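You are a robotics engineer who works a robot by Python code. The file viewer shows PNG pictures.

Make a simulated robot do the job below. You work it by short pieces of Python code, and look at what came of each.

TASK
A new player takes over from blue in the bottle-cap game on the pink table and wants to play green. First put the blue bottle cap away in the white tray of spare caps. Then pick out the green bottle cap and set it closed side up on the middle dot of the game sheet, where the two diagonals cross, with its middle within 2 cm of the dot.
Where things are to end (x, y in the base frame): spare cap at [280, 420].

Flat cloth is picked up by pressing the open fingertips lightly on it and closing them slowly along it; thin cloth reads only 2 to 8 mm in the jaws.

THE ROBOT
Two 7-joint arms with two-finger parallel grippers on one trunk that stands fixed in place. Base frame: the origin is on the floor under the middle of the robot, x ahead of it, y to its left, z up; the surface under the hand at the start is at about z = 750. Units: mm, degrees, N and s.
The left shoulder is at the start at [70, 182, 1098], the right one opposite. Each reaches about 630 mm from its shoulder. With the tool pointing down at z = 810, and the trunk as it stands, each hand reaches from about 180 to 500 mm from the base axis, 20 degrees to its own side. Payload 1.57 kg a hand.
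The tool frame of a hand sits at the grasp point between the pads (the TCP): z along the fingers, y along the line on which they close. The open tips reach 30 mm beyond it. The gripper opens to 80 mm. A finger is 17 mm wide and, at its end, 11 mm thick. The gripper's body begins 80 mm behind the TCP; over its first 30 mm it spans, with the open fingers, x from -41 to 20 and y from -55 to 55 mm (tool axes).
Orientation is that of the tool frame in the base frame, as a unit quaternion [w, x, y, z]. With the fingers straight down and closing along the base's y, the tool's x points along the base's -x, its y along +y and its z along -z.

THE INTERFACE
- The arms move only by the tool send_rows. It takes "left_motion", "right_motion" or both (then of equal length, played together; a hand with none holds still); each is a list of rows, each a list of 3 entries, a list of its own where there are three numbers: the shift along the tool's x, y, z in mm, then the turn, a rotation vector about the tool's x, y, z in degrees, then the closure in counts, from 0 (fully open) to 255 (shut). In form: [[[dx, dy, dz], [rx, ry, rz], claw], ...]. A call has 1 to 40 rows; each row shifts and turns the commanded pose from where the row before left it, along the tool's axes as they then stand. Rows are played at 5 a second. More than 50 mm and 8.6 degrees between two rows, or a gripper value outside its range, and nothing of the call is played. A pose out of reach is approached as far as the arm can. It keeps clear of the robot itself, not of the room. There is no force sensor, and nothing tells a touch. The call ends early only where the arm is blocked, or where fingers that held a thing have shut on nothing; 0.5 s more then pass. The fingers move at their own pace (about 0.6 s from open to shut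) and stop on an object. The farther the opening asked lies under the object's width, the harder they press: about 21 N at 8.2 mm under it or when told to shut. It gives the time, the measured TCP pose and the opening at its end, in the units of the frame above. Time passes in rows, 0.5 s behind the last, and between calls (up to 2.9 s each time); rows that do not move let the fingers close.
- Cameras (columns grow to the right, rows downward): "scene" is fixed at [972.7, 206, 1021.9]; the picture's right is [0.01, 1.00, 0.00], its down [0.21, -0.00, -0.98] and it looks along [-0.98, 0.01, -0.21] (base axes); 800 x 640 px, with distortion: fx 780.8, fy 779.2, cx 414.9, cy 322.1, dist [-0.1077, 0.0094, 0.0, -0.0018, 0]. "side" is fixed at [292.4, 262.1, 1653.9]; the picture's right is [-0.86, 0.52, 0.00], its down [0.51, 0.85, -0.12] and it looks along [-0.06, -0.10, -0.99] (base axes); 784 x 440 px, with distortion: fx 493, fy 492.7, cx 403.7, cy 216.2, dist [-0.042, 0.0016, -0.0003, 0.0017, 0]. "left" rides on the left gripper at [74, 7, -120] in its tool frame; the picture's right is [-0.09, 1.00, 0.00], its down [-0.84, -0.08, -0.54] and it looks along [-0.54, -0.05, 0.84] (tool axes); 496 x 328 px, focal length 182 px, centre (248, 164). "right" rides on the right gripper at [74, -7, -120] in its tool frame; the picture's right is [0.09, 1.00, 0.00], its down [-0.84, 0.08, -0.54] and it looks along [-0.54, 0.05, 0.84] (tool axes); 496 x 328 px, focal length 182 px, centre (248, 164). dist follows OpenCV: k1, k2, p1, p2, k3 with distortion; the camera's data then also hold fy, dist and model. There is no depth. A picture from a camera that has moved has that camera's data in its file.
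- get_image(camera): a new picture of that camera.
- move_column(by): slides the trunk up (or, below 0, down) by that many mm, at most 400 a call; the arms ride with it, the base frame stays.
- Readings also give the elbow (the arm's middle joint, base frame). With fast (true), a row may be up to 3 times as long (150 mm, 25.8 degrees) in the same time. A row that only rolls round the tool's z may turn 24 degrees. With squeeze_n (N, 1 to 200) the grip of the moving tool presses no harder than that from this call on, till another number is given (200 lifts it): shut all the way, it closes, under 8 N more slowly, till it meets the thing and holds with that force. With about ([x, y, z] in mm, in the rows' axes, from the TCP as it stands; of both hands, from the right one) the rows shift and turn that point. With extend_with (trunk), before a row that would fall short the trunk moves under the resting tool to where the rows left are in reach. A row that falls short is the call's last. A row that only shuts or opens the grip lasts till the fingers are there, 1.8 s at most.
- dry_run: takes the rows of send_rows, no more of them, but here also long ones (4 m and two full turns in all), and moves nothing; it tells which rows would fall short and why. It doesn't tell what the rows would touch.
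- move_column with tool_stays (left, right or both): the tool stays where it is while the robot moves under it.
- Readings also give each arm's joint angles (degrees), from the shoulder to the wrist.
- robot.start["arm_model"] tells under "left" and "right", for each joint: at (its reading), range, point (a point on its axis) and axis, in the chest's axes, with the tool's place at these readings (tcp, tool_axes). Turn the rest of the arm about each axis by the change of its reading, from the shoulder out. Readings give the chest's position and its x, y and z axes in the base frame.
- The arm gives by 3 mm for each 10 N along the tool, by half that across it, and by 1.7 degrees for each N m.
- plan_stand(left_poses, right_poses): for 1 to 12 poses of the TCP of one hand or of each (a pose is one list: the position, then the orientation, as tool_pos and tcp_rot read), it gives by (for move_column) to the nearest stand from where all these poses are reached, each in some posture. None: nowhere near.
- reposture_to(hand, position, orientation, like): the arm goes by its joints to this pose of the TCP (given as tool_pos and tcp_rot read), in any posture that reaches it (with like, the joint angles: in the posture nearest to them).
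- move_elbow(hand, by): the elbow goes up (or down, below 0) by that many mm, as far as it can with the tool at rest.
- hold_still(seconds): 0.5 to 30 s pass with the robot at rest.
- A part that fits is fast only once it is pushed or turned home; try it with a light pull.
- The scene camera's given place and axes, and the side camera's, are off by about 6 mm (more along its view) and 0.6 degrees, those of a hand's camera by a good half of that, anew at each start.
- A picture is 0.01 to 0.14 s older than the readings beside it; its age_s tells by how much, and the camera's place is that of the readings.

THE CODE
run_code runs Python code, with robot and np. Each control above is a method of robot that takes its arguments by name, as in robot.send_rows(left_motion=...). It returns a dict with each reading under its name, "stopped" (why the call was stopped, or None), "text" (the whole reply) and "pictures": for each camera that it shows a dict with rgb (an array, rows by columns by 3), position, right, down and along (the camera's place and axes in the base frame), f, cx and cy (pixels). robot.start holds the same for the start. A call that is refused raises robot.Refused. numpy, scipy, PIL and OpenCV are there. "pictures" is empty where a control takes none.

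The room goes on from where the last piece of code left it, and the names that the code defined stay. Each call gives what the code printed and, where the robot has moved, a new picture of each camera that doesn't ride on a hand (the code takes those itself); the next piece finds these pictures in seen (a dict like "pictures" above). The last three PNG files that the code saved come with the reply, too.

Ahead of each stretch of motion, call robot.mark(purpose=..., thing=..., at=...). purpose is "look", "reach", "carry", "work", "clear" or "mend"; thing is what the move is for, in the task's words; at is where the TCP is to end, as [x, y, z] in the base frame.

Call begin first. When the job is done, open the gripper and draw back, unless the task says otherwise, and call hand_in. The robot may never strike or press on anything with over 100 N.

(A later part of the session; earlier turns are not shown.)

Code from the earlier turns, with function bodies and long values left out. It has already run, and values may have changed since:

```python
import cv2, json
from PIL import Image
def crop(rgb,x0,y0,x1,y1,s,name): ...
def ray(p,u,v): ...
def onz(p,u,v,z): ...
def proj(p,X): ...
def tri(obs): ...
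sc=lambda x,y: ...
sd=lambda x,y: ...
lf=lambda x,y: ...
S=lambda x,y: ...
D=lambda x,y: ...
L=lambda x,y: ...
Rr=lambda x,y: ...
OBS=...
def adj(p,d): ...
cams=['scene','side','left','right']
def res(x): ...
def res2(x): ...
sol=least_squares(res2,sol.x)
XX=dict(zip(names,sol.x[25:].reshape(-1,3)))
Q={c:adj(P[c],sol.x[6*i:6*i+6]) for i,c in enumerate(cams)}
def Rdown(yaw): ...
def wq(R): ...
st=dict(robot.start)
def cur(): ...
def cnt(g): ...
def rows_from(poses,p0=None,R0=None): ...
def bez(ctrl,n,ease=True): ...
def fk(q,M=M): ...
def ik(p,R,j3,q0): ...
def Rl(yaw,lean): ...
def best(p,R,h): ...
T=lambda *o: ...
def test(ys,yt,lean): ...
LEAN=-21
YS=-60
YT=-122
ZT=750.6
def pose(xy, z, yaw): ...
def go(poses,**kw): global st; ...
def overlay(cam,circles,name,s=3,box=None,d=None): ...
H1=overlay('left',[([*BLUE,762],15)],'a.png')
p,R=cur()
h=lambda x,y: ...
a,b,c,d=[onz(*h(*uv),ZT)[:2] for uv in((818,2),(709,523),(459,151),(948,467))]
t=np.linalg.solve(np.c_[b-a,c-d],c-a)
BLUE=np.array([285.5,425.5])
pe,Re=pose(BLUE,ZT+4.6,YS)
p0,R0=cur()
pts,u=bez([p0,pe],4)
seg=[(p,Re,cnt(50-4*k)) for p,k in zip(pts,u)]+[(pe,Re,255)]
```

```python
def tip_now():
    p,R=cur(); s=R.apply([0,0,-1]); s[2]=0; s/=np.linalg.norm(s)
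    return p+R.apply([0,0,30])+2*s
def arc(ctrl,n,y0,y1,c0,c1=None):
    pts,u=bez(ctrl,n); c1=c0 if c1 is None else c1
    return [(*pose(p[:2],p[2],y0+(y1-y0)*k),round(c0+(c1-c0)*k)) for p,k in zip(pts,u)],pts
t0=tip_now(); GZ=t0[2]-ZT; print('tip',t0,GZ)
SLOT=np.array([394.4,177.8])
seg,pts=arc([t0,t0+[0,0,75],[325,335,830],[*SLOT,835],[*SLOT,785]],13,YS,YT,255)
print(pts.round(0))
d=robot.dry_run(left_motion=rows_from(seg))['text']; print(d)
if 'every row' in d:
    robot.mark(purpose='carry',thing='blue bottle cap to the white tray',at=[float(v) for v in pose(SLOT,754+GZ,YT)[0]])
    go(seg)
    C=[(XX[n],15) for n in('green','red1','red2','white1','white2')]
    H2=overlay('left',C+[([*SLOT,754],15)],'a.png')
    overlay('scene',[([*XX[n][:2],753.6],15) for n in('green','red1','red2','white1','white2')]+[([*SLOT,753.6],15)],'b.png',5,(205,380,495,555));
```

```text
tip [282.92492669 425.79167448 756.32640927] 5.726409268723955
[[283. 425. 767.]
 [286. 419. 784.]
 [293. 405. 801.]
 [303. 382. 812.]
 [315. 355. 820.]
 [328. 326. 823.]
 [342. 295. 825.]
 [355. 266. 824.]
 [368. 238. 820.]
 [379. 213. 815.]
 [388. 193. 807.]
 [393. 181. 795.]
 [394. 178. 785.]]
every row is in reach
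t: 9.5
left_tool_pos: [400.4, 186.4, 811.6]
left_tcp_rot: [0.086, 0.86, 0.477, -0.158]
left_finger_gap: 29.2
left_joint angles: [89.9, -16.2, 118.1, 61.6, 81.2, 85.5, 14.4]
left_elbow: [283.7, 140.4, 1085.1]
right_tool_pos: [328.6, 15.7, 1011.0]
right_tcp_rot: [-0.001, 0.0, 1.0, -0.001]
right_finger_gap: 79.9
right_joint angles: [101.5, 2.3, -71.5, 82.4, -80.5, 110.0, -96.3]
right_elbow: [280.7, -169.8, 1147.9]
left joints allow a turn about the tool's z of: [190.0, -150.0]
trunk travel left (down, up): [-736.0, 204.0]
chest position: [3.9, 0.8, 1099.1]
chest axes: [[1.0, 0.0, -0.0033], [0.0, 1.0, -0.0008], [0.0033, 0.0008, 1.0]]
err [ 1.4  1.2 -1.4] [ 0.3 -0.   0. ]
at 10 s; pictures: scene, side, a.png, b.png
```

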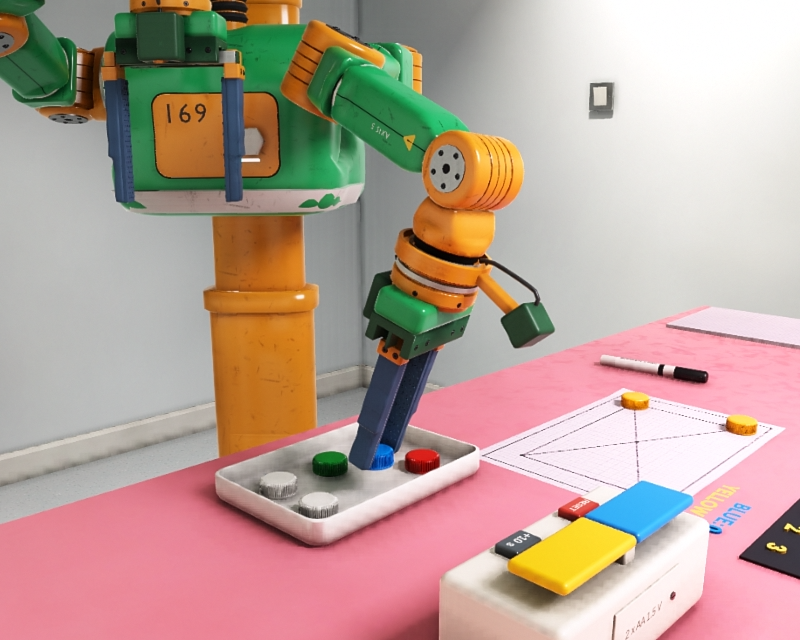

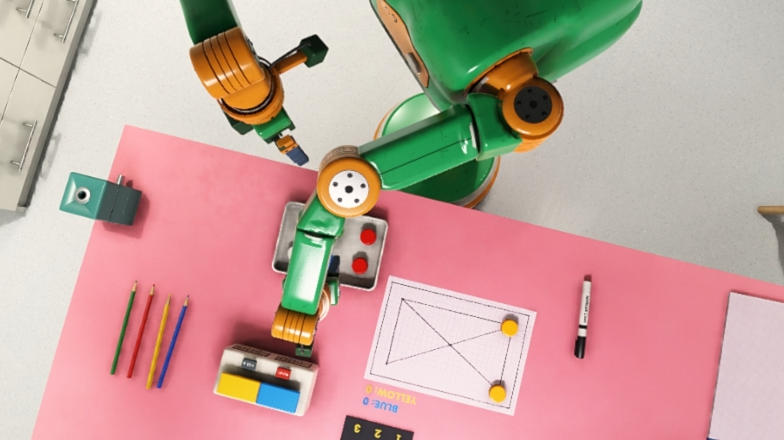

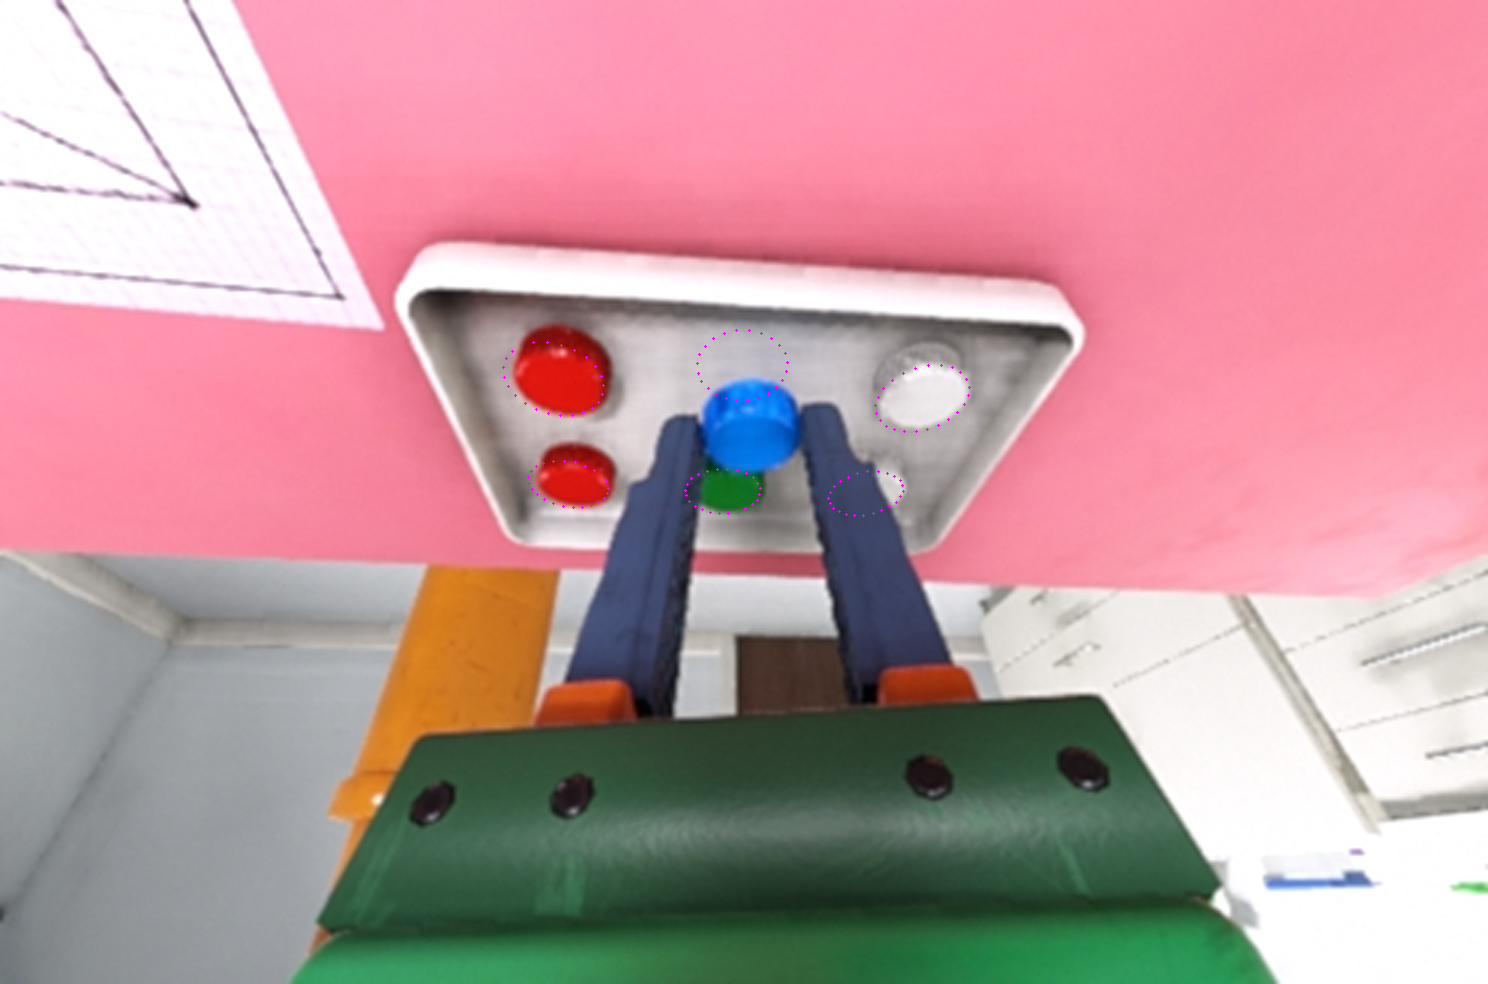

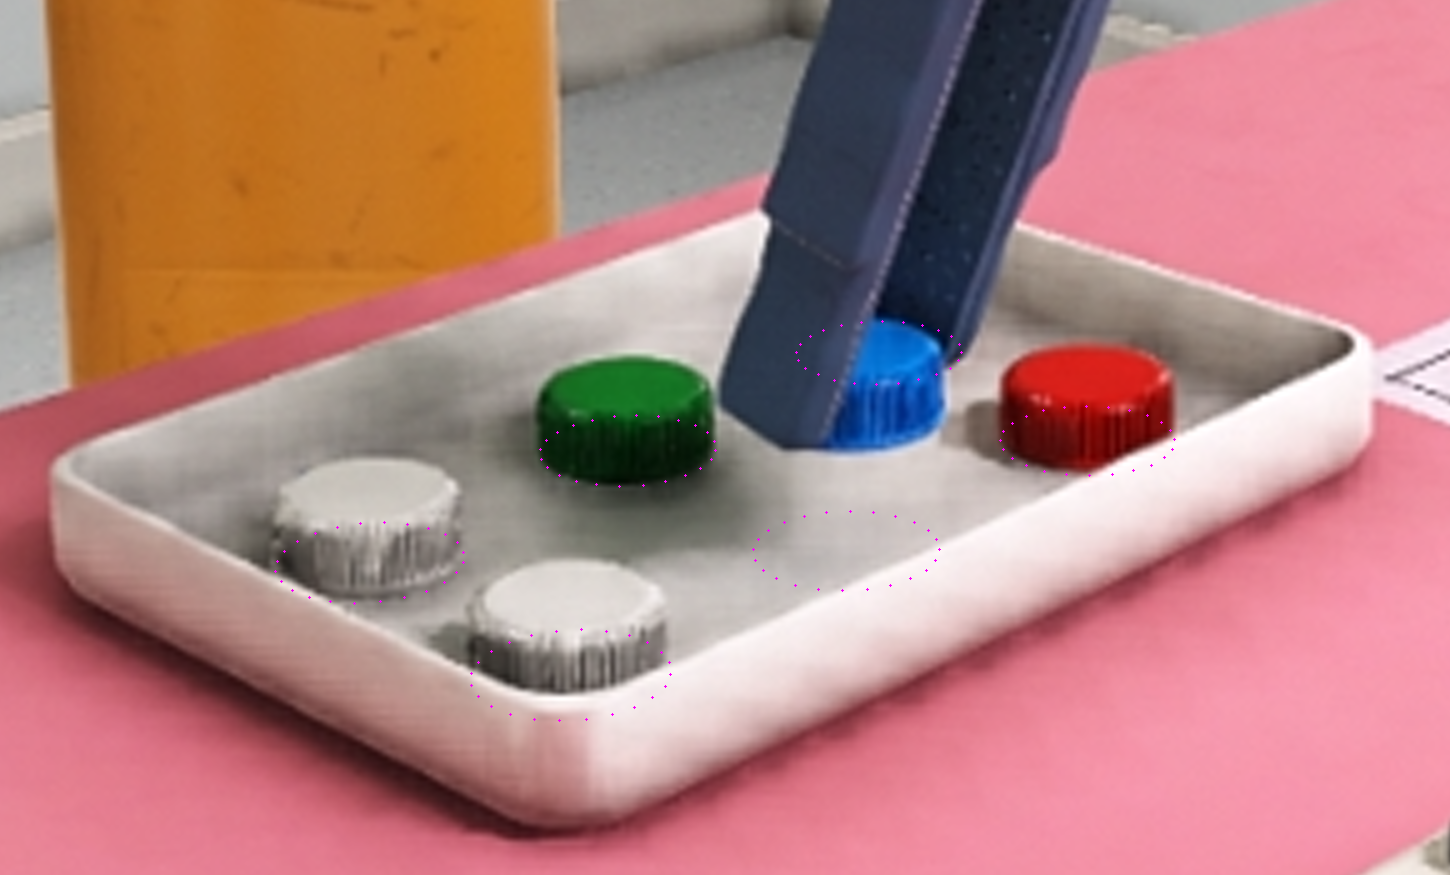

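```python
ZF=754.3
t0=tip_now()
seg,pts=arc([t0,[*SLOT,ZF+GZ-.3]],4,YT,YT,255)
go(seg); print(tip_now())
if abs(tip_now()[2]-(ZF+GZ))<2 and not st['stopped']:
    robot.mark(purpose='clear',thing='blue bottle cap',at=[float(v) for v in cur()[0]])
    go([(*cur(),cnt(45))])
H3=overlay('left',C,'a.png')
overlay('scene',[],'b.png',5,(205,380,495,555));
```

```text
t: 10.6
left_tool_pos: [398.9, 184.9, 788.2]
left_tcp_rot: [0.09, 0.859, 0.477, -0.163]
left_finger_gap: 29.2
left_joint angles: [86.1, -14.7, 119.0, 58.1, 82.6, 83.0, 15.1]
left_elbow: [285.0, 144.3, 1072.1]
right_tool_pos: [328.5, 15.7, 1011.1]
right_tcp_rot: [-0.001, 0.0, 1.0, -0.001]
right_finger_gap: 79.9
right_joint angles: [101.5, 2.3, -71.5, 82.4, -80.5, 110.0, -96.3]
right_elbow: [280.7, -169.8, 1147.9]
left joints allow a turn about the tool's z of: [190.0, -150.0]
trunk travel left (down, up): [-736.0, 204.0]
chest position: [3.8, 0.8, 1099.1]
chest axes: [[1.0, 0.0, -0.0032], [0.0, 1.0, -0.0008], [0.0032, 0.0008, 1.0]]
err [-0.1 -0.3  0.5] [-0.4  0.3  0.1]
[394.13660457 177.29221669 760.27997568]
t: 11.3
left_tool_pos: [398.7, 184.5, 787.9]
left_tcp_rot: [0.09, 0.859, 0.477, -0.163]
left_finger_gap: 45.1
left_joint angles: [86.1, -14.8, 119.1, 58.1, 82.6, 83.0, 15.1]
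left_elbow: [285.0, 144.3, 1072.1]
right_tool_pos: [328.5, 15.6, 1011.0]
right_tcp_rot: [-0.001, 0.0, 1.0, -0.001]
right_finger_gap: 79.9
right_joint angles: [101.5, 2.3, -71.5, 82.4, -80.5, 110.0, -96.3]
right_elbow: [280.7, -169.8, 1147.9]
left joints allow a turn about the tool's z of: [190.0, -150.0]
trunk travel left (down, up): [-736.0, 204.0]
chest position: [3.8, 0.7, 1099.1]
chest axes: [[1.0, 0.0, -0.0032], [0.0, 1.0, -0.0007], [0.0032, 0.0007, 1.0]]
err [-0.2 -0.4 -0.3] [0. 0. 0.]
at 11 s; pictures: scene, side, a.png, b.png
```

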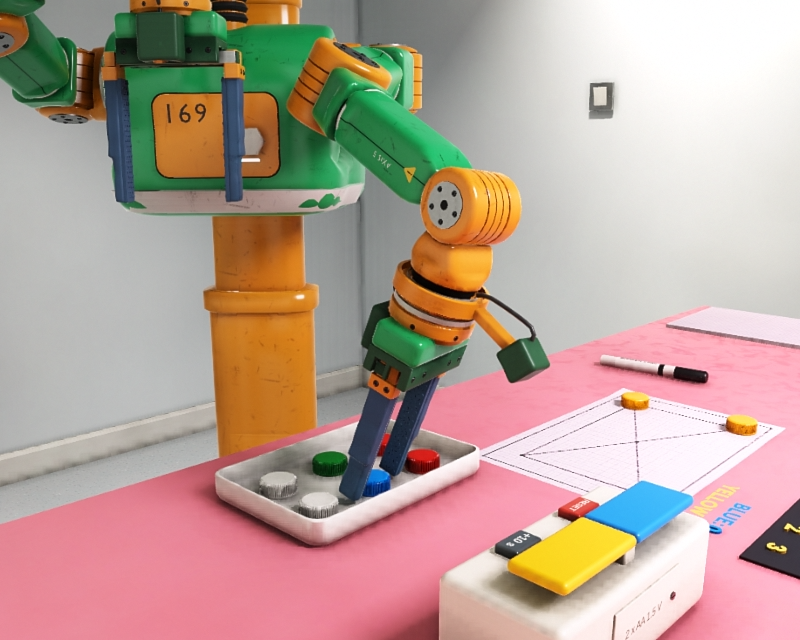

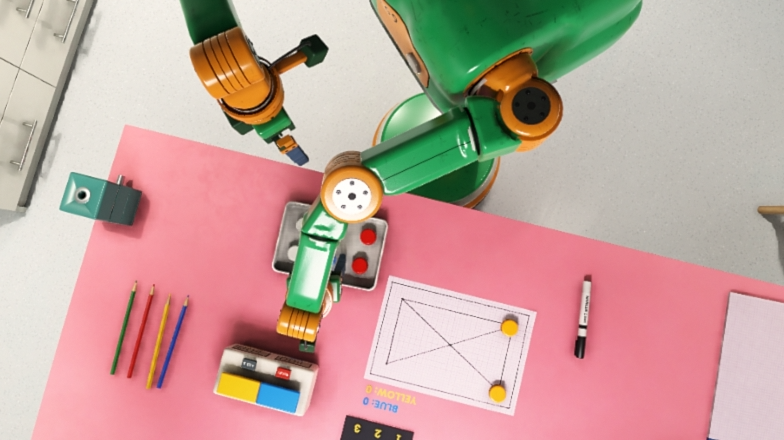

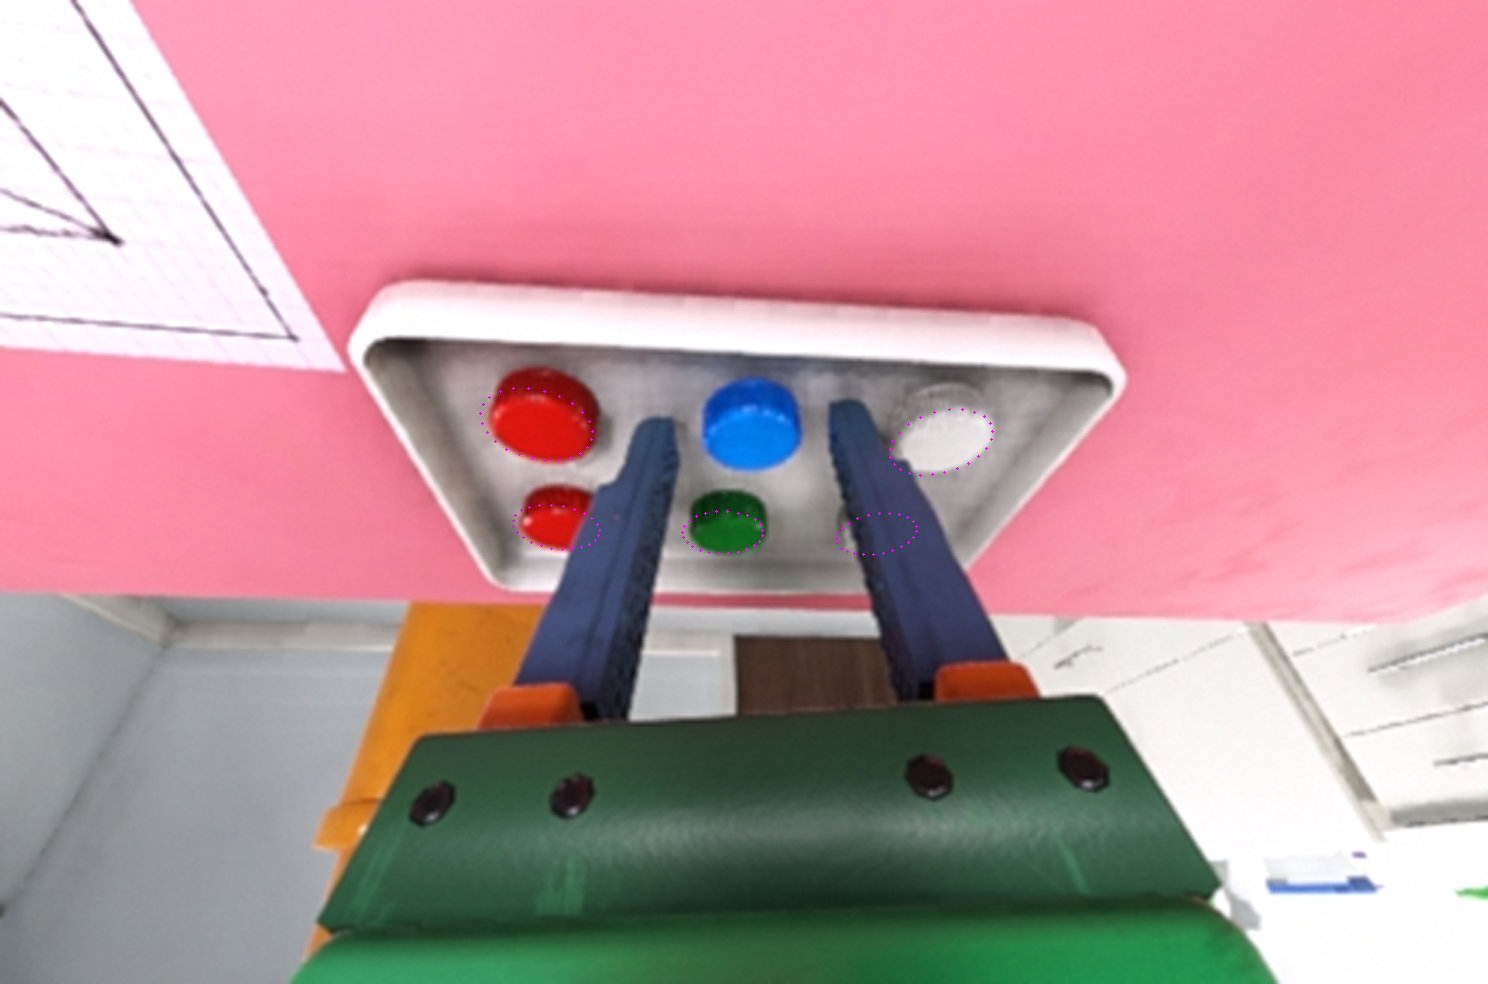

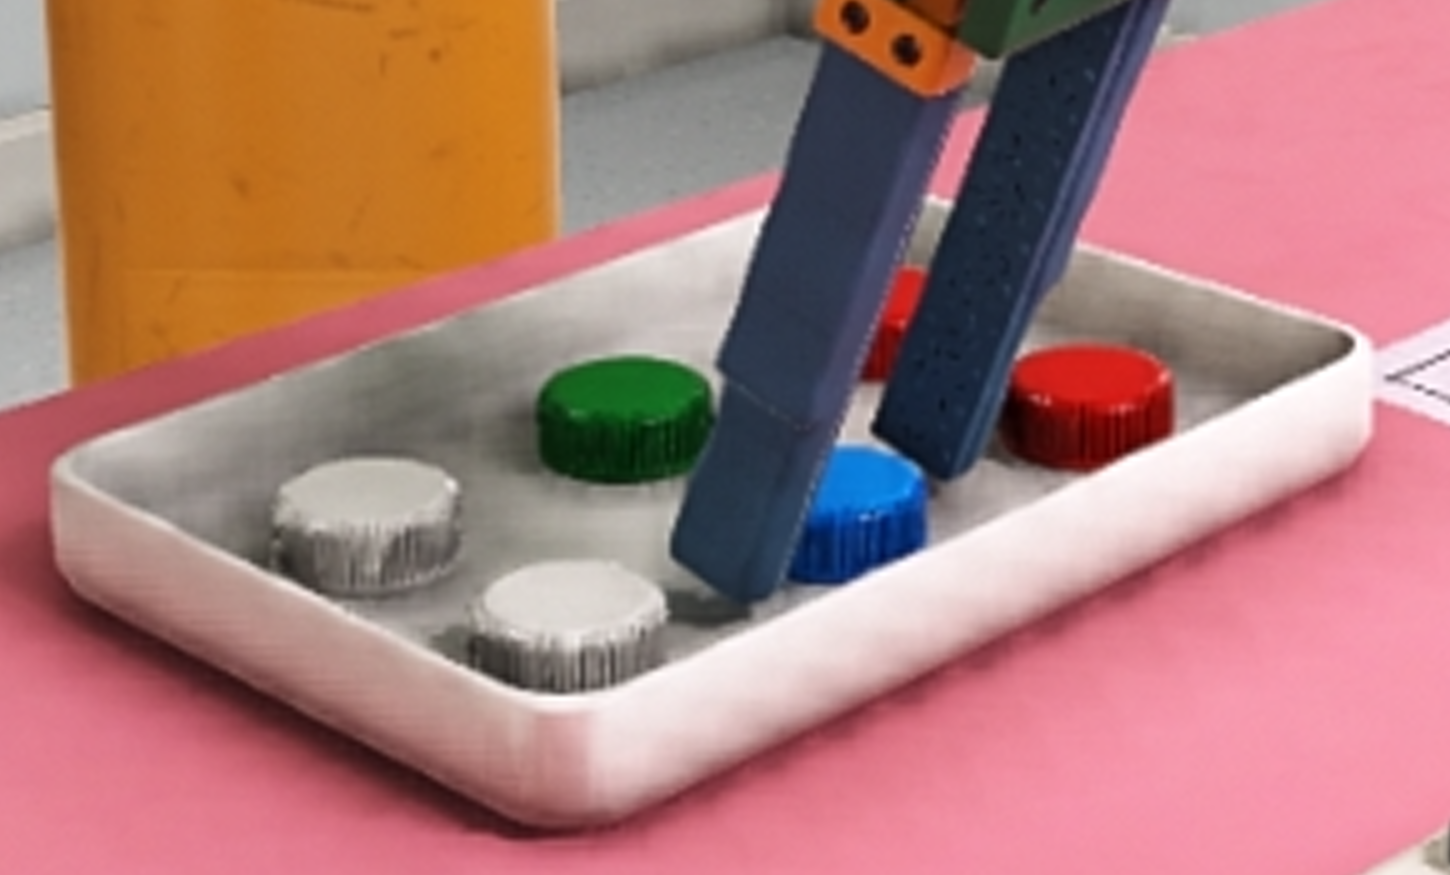

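```python
print(onz(H3,727/3-.5,531/3-.5,765))
GREEN=np.array([355.0,138.4])
t0=tip_now()
seg,pts=arc([t0,t0+[0,0,32],[375,158,792],[*GREEN,792],[*GREEN,ZF+5.0]],8,YT,YT,cnt(45))
print(pts.round(0))
d=robot.dry_run(left_motion=rows_from(seg))['text']; print(d)
if 'every row' in d:
    robot.mark(purpose='reach',thing='green bottle cap',at=[float(v) for v in seg[-1][0]])
    go(seg); print(tip_now())
    if np.linalg.norm(tip_now()-pts[-1])<3.2 and not st['stopped']:
        go([(*cur(),255)],squeeze_n=12)
    overlay('left',[],'a.png')
    overlay('scene',[],'b.png',5,(205,380,495,555));
```

```text
[357.39930504 139.95499484 765.        ]
[[394. 177. 766.]
 [391. 174. 776.]
 [385. 168. 785.]
 [374. 157. 788.]
 [364. 147. 784.]
 [358. 141. 775.]
 [355. 139. 765.]
 [355. 138. 759.]]
every row is in reach
t: 13.4
left_tool_pos: [358.7, 146.3, 786.9]
left_tcp_rot: [0.088, 0.86, 0.477, -0.157]
left_finger_gap: 45.1
left_joint angles: [99.2, -23.3, 138.5, 82.2, 75.2, 68.1, 8.0]
left_elbow: [275.6, 106.8, 1117.6]
right_tool_pos: [328.5, 15.4, 1011.1]
right_tcp_rot: [-0.001, 0.0, 1.0, -0.001]
right_finger_gap: 79.9
right_joint angles: [101.7, 2.3, -71.7, 82.4, -80.3, 109.9, -96.4]
right_elbow: [281.7, -170.4, 1149.0]
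left joints allow a turn about the tool's z of: [180.0, -160.0]
trunk travel left (down, up): [-736.0, 204.0]
chest position: [3.6, 0.5, 1099.1]
chest axes: [[1.0, 0.0, -0.003], [0.0, 1.0, -0.0005], [0.003, 0.0005, 1.0]]
err [-0.9  0.5 -0.4] [ 0.2 -0.2  0. ]
[354.16604812 138.96290571 758.84450948]
t: 14.8
left_tool_pos: [360.7, 146.2, 787.4]
left_tcp_rot: [0.09, 0.861, 0.476, -0.155]
left_finger_gap: 29.2
left_joint angles: [99.1, -23.1, 138.5, 82.0, 75.3, 68.1, 7.8]
left_elbow: [277.7, 109.0, 1114.3]
right_tool_pos: [328.4, 15.4, 1011.0]
right_tcp_rot: [-0.001, 0.0, 1.0, -0.001]
right_finger_gap: 79.9
right_joint angles: [101.7, 2.3, -71.8, 82.3, -80.3, 109.8, -96.5]
right_elbow: [281.7, -170.3, 1148.9]
left joints allow a turn about the tool's z of: [180.0, -160.0]
trunk travel left (down, up): [-736.0, 204.0]
chest position: [3.4, 0.5, 1099.1]
chest axes: [[1.0, 0.0, -0.0028], [0.0, 1.0, -0.0005], [0.0028, 0.0005, 1.0]]
err [ 2.  -0.1  0.5] [-0.1 -0.3 -0.1]
at 15 s; pictures: scene, side, a.png, b.png
```

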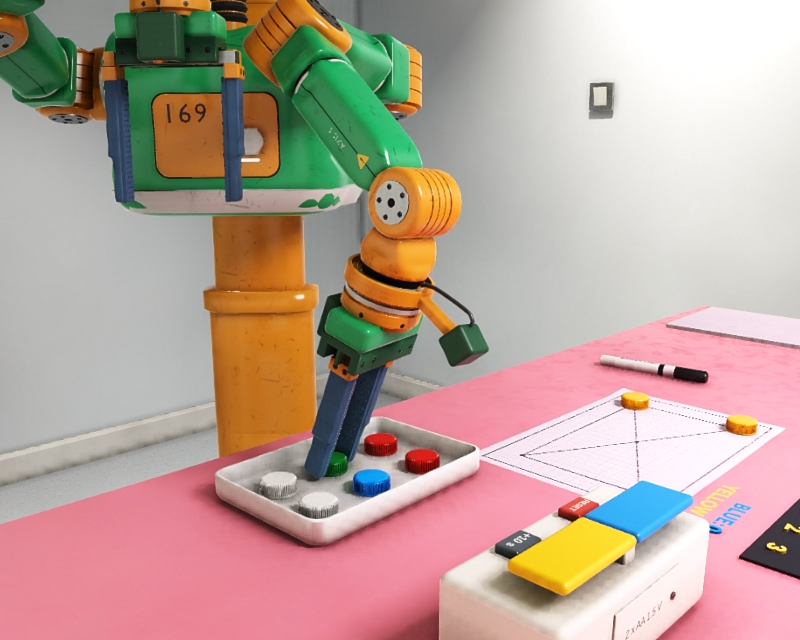

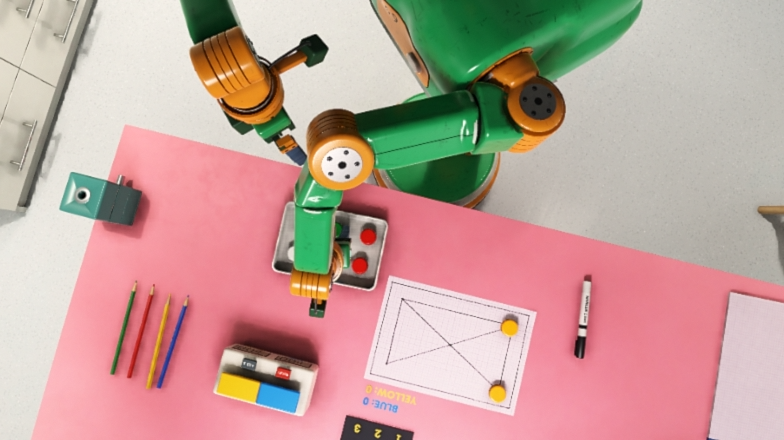

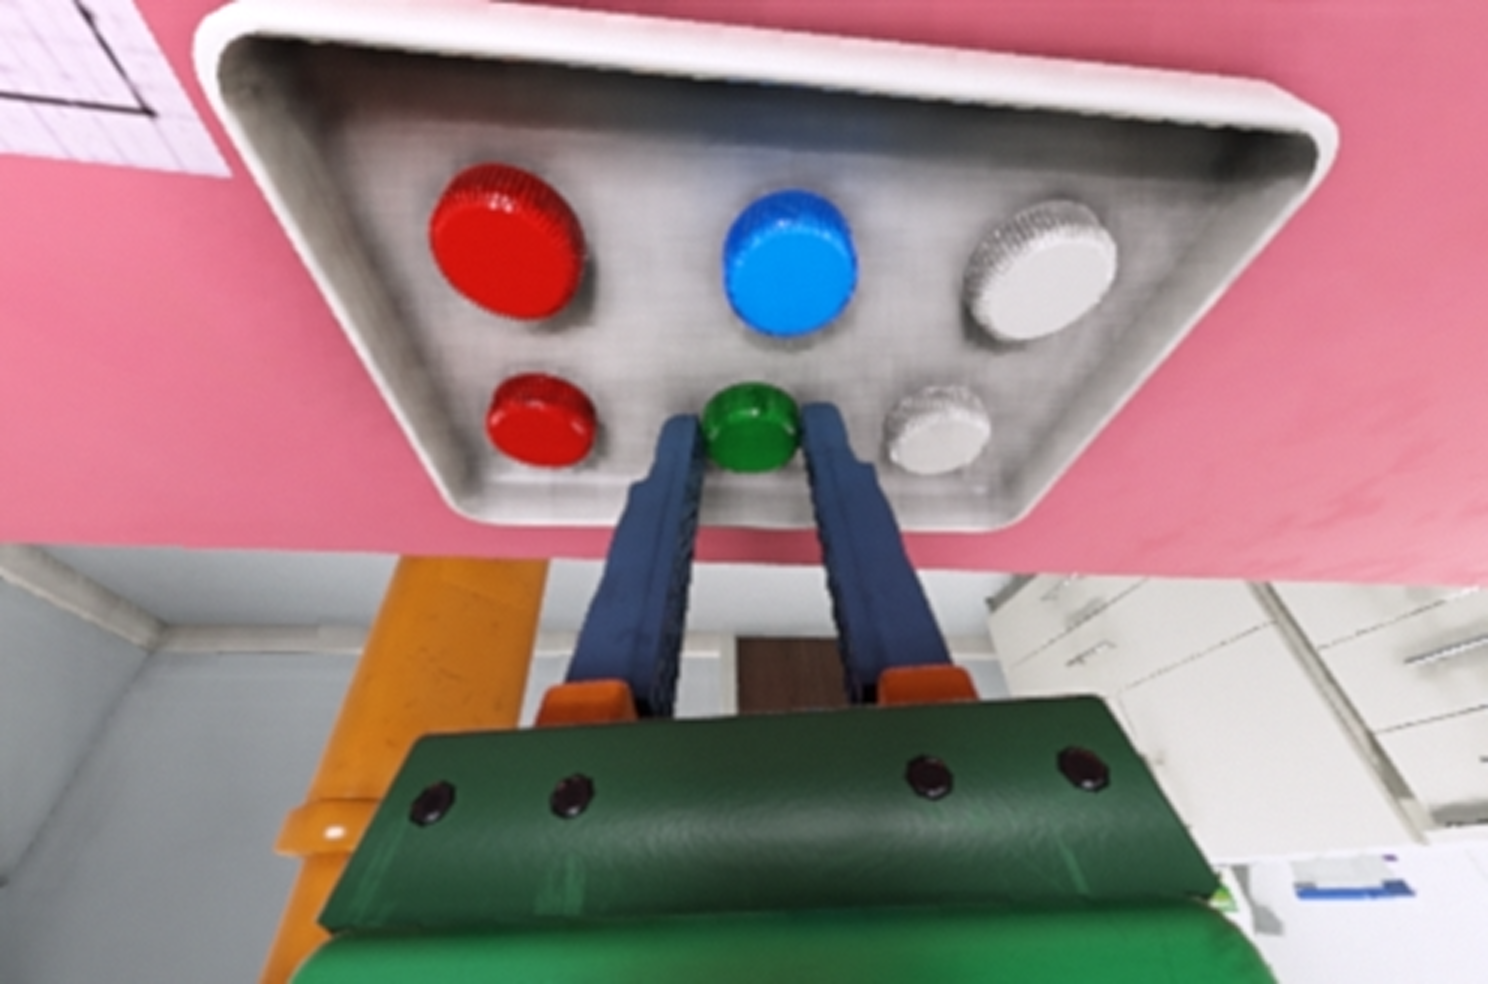

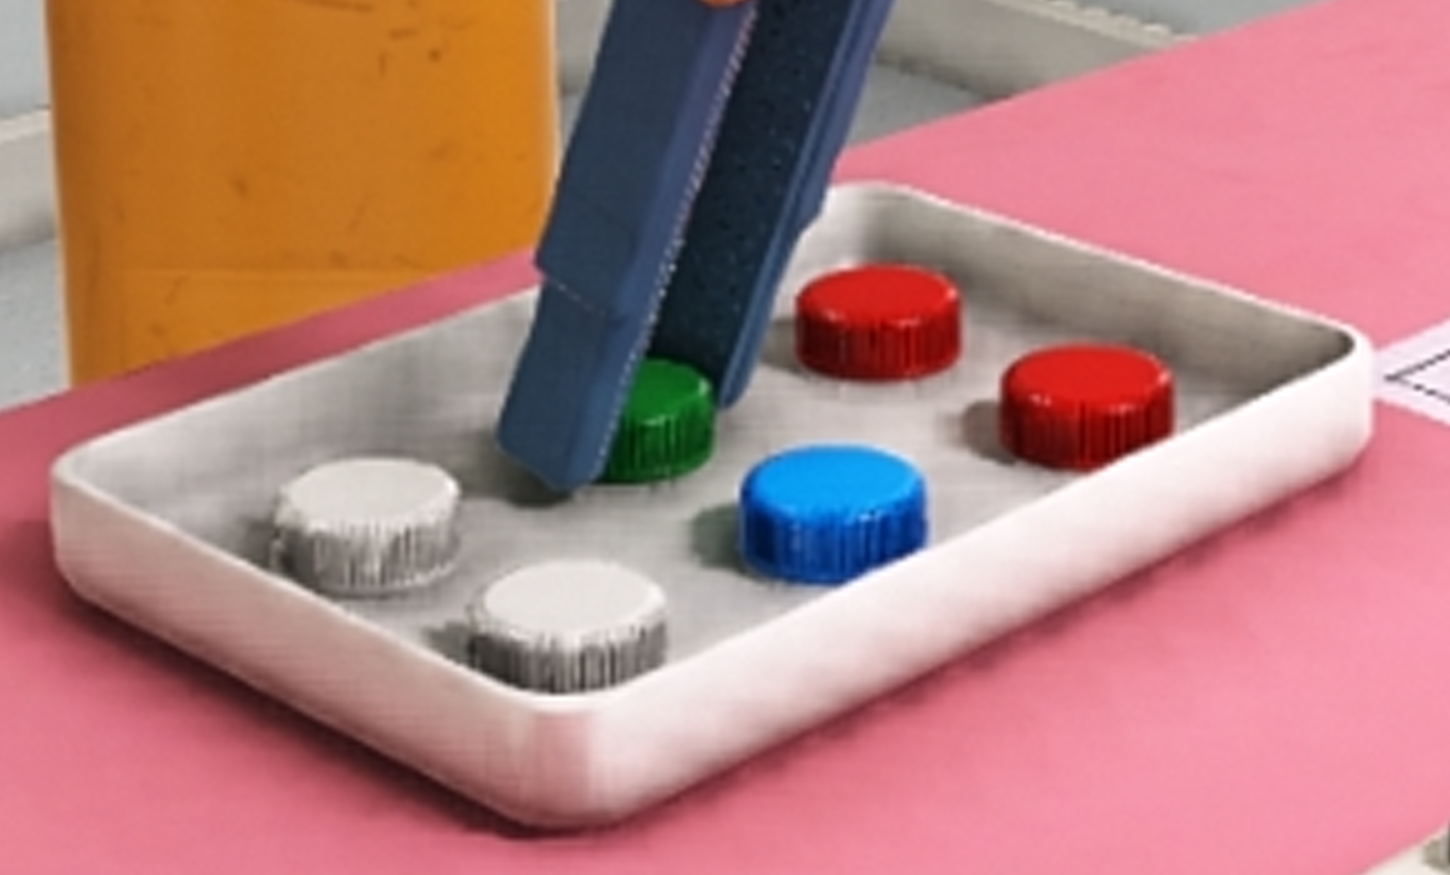

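```python
print(onz(Q['side'],450,345,ZT),onz(Q['scene'],636.5,441,ZT))
DOT=np.array([284.3,423.8])
t0=tip_now(); GZ=t0[2]-ZF; print(t0,GZ)
seg,pts=arc([t0,t0+[3,6,80],[340,260,830],[*DOT,850],[*DOT,ZT+GZ+5]],14,YT,YS,255)
seg.append((*pose(DOT,ZT+GZ-.3,YS),255))
print(pts.round(0))
d=robot.dry_run(left_motion=rows_from(seg))['text']; print(d)
if 'every row' in d:
    robot.mark(purpose='carry',thing='green bottle cap to the middle dot of the game sheet',at=[float(v) for v in seg[-1][0]])
    go(seg); print(tip_now())
    overlay('left',[],'a.png')
    overlay('scene',[([*DOT,ZT],15)],'b.png',8,(580,370,710,470));
```

```text
[285.1029173  424.55635696 750.6       ] [284.60385238 423.60391558 750.6       ]
[356.29098491 138.83972065 759.3274576 ] 5.027457595932901
[[357. 141. 770.]
 [356. 148. 787.]
 [354. 164. 803.]
 [349. 189. 815.]
 [343. 218. 823.]
 [335. 250. 827.]
 [326. 283. 829.]
 [317. 316. 828.]
 [308. 348. 824.]
 [299. 376. 816.]
 [292. 400. 804.]
 [287. 416. 788.]
 [285. 423. 772.]
 [284. 424. 761.]]
every row is in reach
t: 18.7
left_tool_pos: [279.2, 432.1, 785.6]
left_tcp_rot: [0.152, 0.494, 0.851, -0.092]
left_finger_gap: 29.2
left_joint angles: [91.1, 34.7, 126.5, 67.2, 80.7, 75.7, 20.1]
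left_elbow: [237.5, 319.0, 1089.1]
right_tool_pos: [328.6, 16.0, 1011.0]
right_tcp_rot: [-0.001, 0.0, 1.0, -0.001]
right_finger_gap: 79.9
right_joint angles: [101.6, 2.6, -71.7, 82.5, -80.3, 109.8, -96.6]
right_elbow: [282.8, -167.2, 1148.7]
left joints allow a turn about the tool's z of: [200.0, -150.0]
trunk travel left (down, up): [-736.0, 204.0]
chest position: [3.7, 3.2, 1100.0]
chest axes: [[1.0, 0.0, -0.0025], [0.0, 1.0, -0.0022], [0.0025, 0.0022, 1.0]]
err [-0.7  0.7  2.3] [ 0.3  0.6 -0.3]
[283.27538309 424.65003029 757.49444942]
at 19 s; pictures: scene, side, a.png, b.png
```

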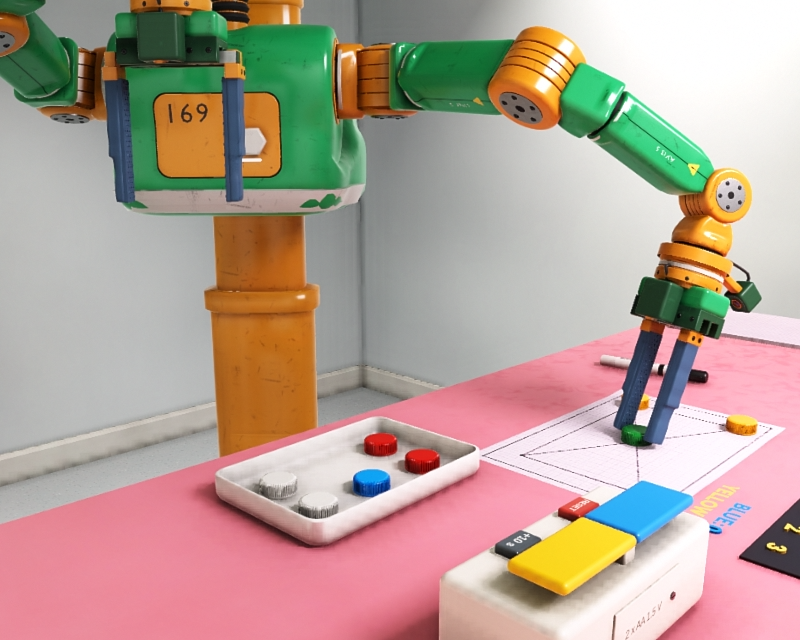

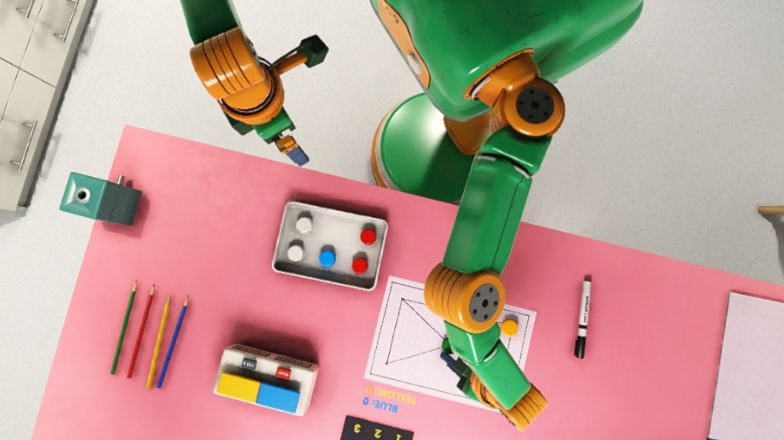

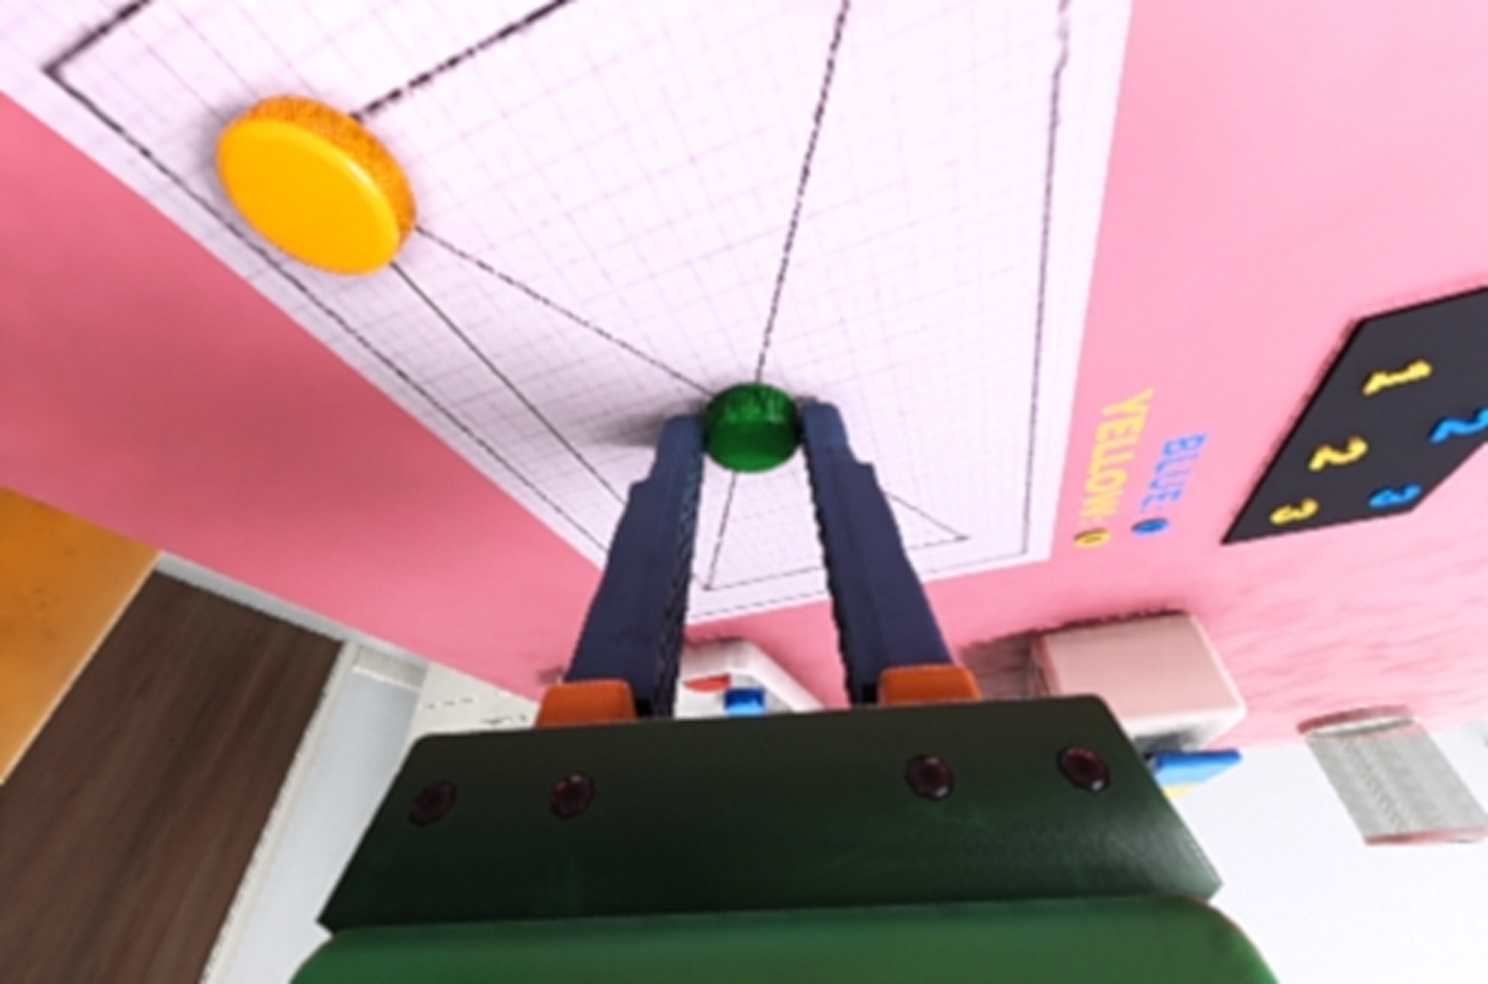

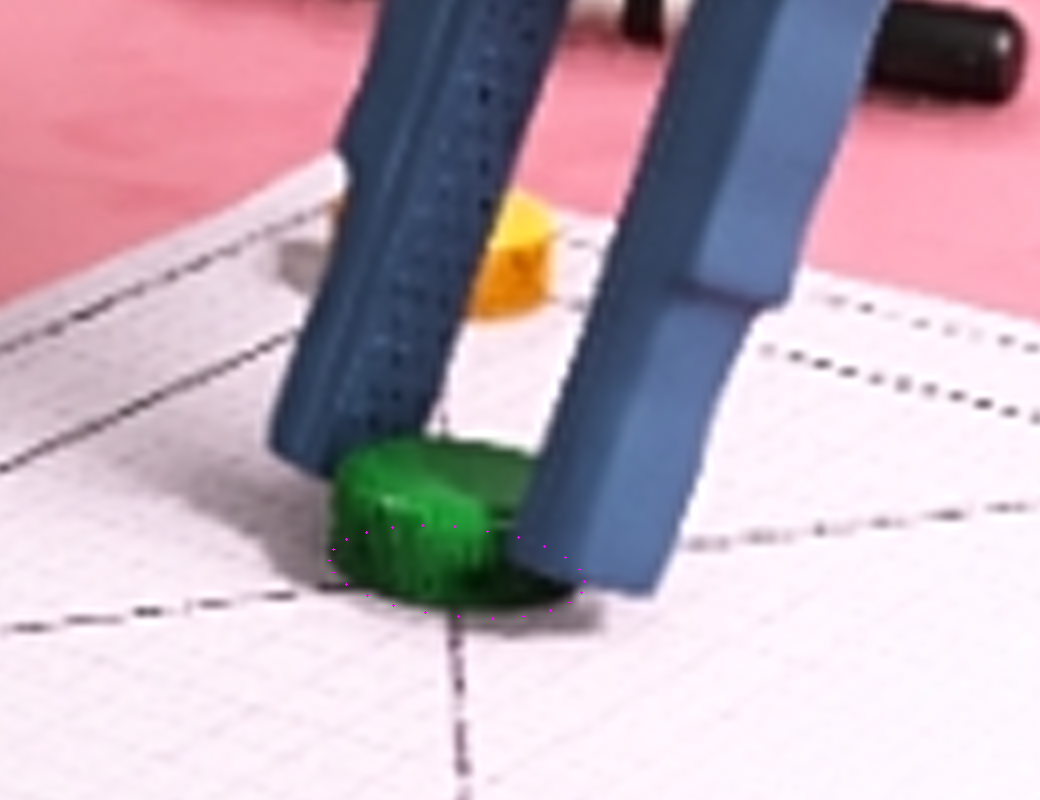

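```python
p,R=cur()
go([(p+[0.5,0,-2.0],R,255)]); print(tip_now())
p,R=cur(); t0=tip_now()
seg,pts=arc([t0,t0+[-5,8,60],[225,455,885]],7,YS,YS,cnt(55),0)
seg=[(p,R,cnt(52))]+seg
d=robot.dry_run(left_motion=rows_from(seg))['text']; print(d)
if 'every row' in d:
    robot.mark(purpose='clear',thing='green bottle cap',at=[float(v) for v in seg[-1][0]])
    go(seg)
    H5=overlay('left',[([*DOT,ZT],15)],'a.png')
    overlay('scene',[([*DOT,ZT],15)],'b.png',8,(580,370,710,470))
    overlay('side',[([*DOT,ZT+11],15)],'c.png',4,(260,180,560,430));
```

```text
t: 19.3
left_tool_pos: [279.4, 431.0, 783.5]
left_tcp_rot: [0.152, 0.494, 0.851, -0.092]
left_finger_gap: 29.2
left_joint angles: [90.7, 34.7, 126.9, 67.0, 80.9, 75.6, 20.1]
left_elbow: [243.4, 320.4, 1086.2]
right_tool_pos: [328.3, 15.6, 1011.1]
right_tcp_rot: [-0.001, 0.0, 1.0, -0.001]
right_finger_gap: 79.9
right_joint angles: [101.6, 2.6, -71.8, 82.4, -80.4, 109.8, -96.6]
right_elbow: [280.6, -167.8, 1149.1]
left joints allow a turn about the tool's z of: [200.0, -150.0]
trunk travel left (down, up): [-736.0, 204.0]
chest position: [2.2, 1.4, 1098.5]
chest axes: [[1.0, 0.0, -0.0021], [0.0, 1.0, -0.0016], [0.0021, 0.0016, 1.0]]
err [-0.3 -1.1 -0.1] [0. 0. 0.]
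[283.47538309 423.55003029 755.39444942]
every row is in reach
t: 21.6
left_tool_pos: [219.2, 461.5, 910.6]
left_tcp_rot: [0.161, 0.492, 0.851, -0.089]
left_finger_gap: 78.1
left_joint angles: [114.0, 37.3, 99.2, 75.9, 69.6, 93.2, 11.6]
left_elbow: [219.2, 332.1, 1160.9]
right_tool_pos: [328.5, 15.7, 1011.1]
right_tcp_rot: [-0.002, 0.0, 1.0, -0.001]
right_finger_gap: 79.9
right_joint angles: [101.6, 2.7, -71.7, 82.5, -80.3, 109.9, -96.6]
right_elbow: [282.0, -173.0, 1148.3]
left joints allow a turn about the tool's z of: [220.0, -160.0]
trunk travel left (down, up): [-736.0, 204.0]
chest position: [1.7, 3.1, 1099.1]
chest axes: [[1.0, 0.0, -0.0023], [0.0, 1.0, -0.0022], [0.0023, 0.0022, 1.0]]
err [-1.4 -1.1 -2.4] [ 0.  -0.4  0. ]
at 22 s; pictures: scene, side, a.png, b.png, c.png
```

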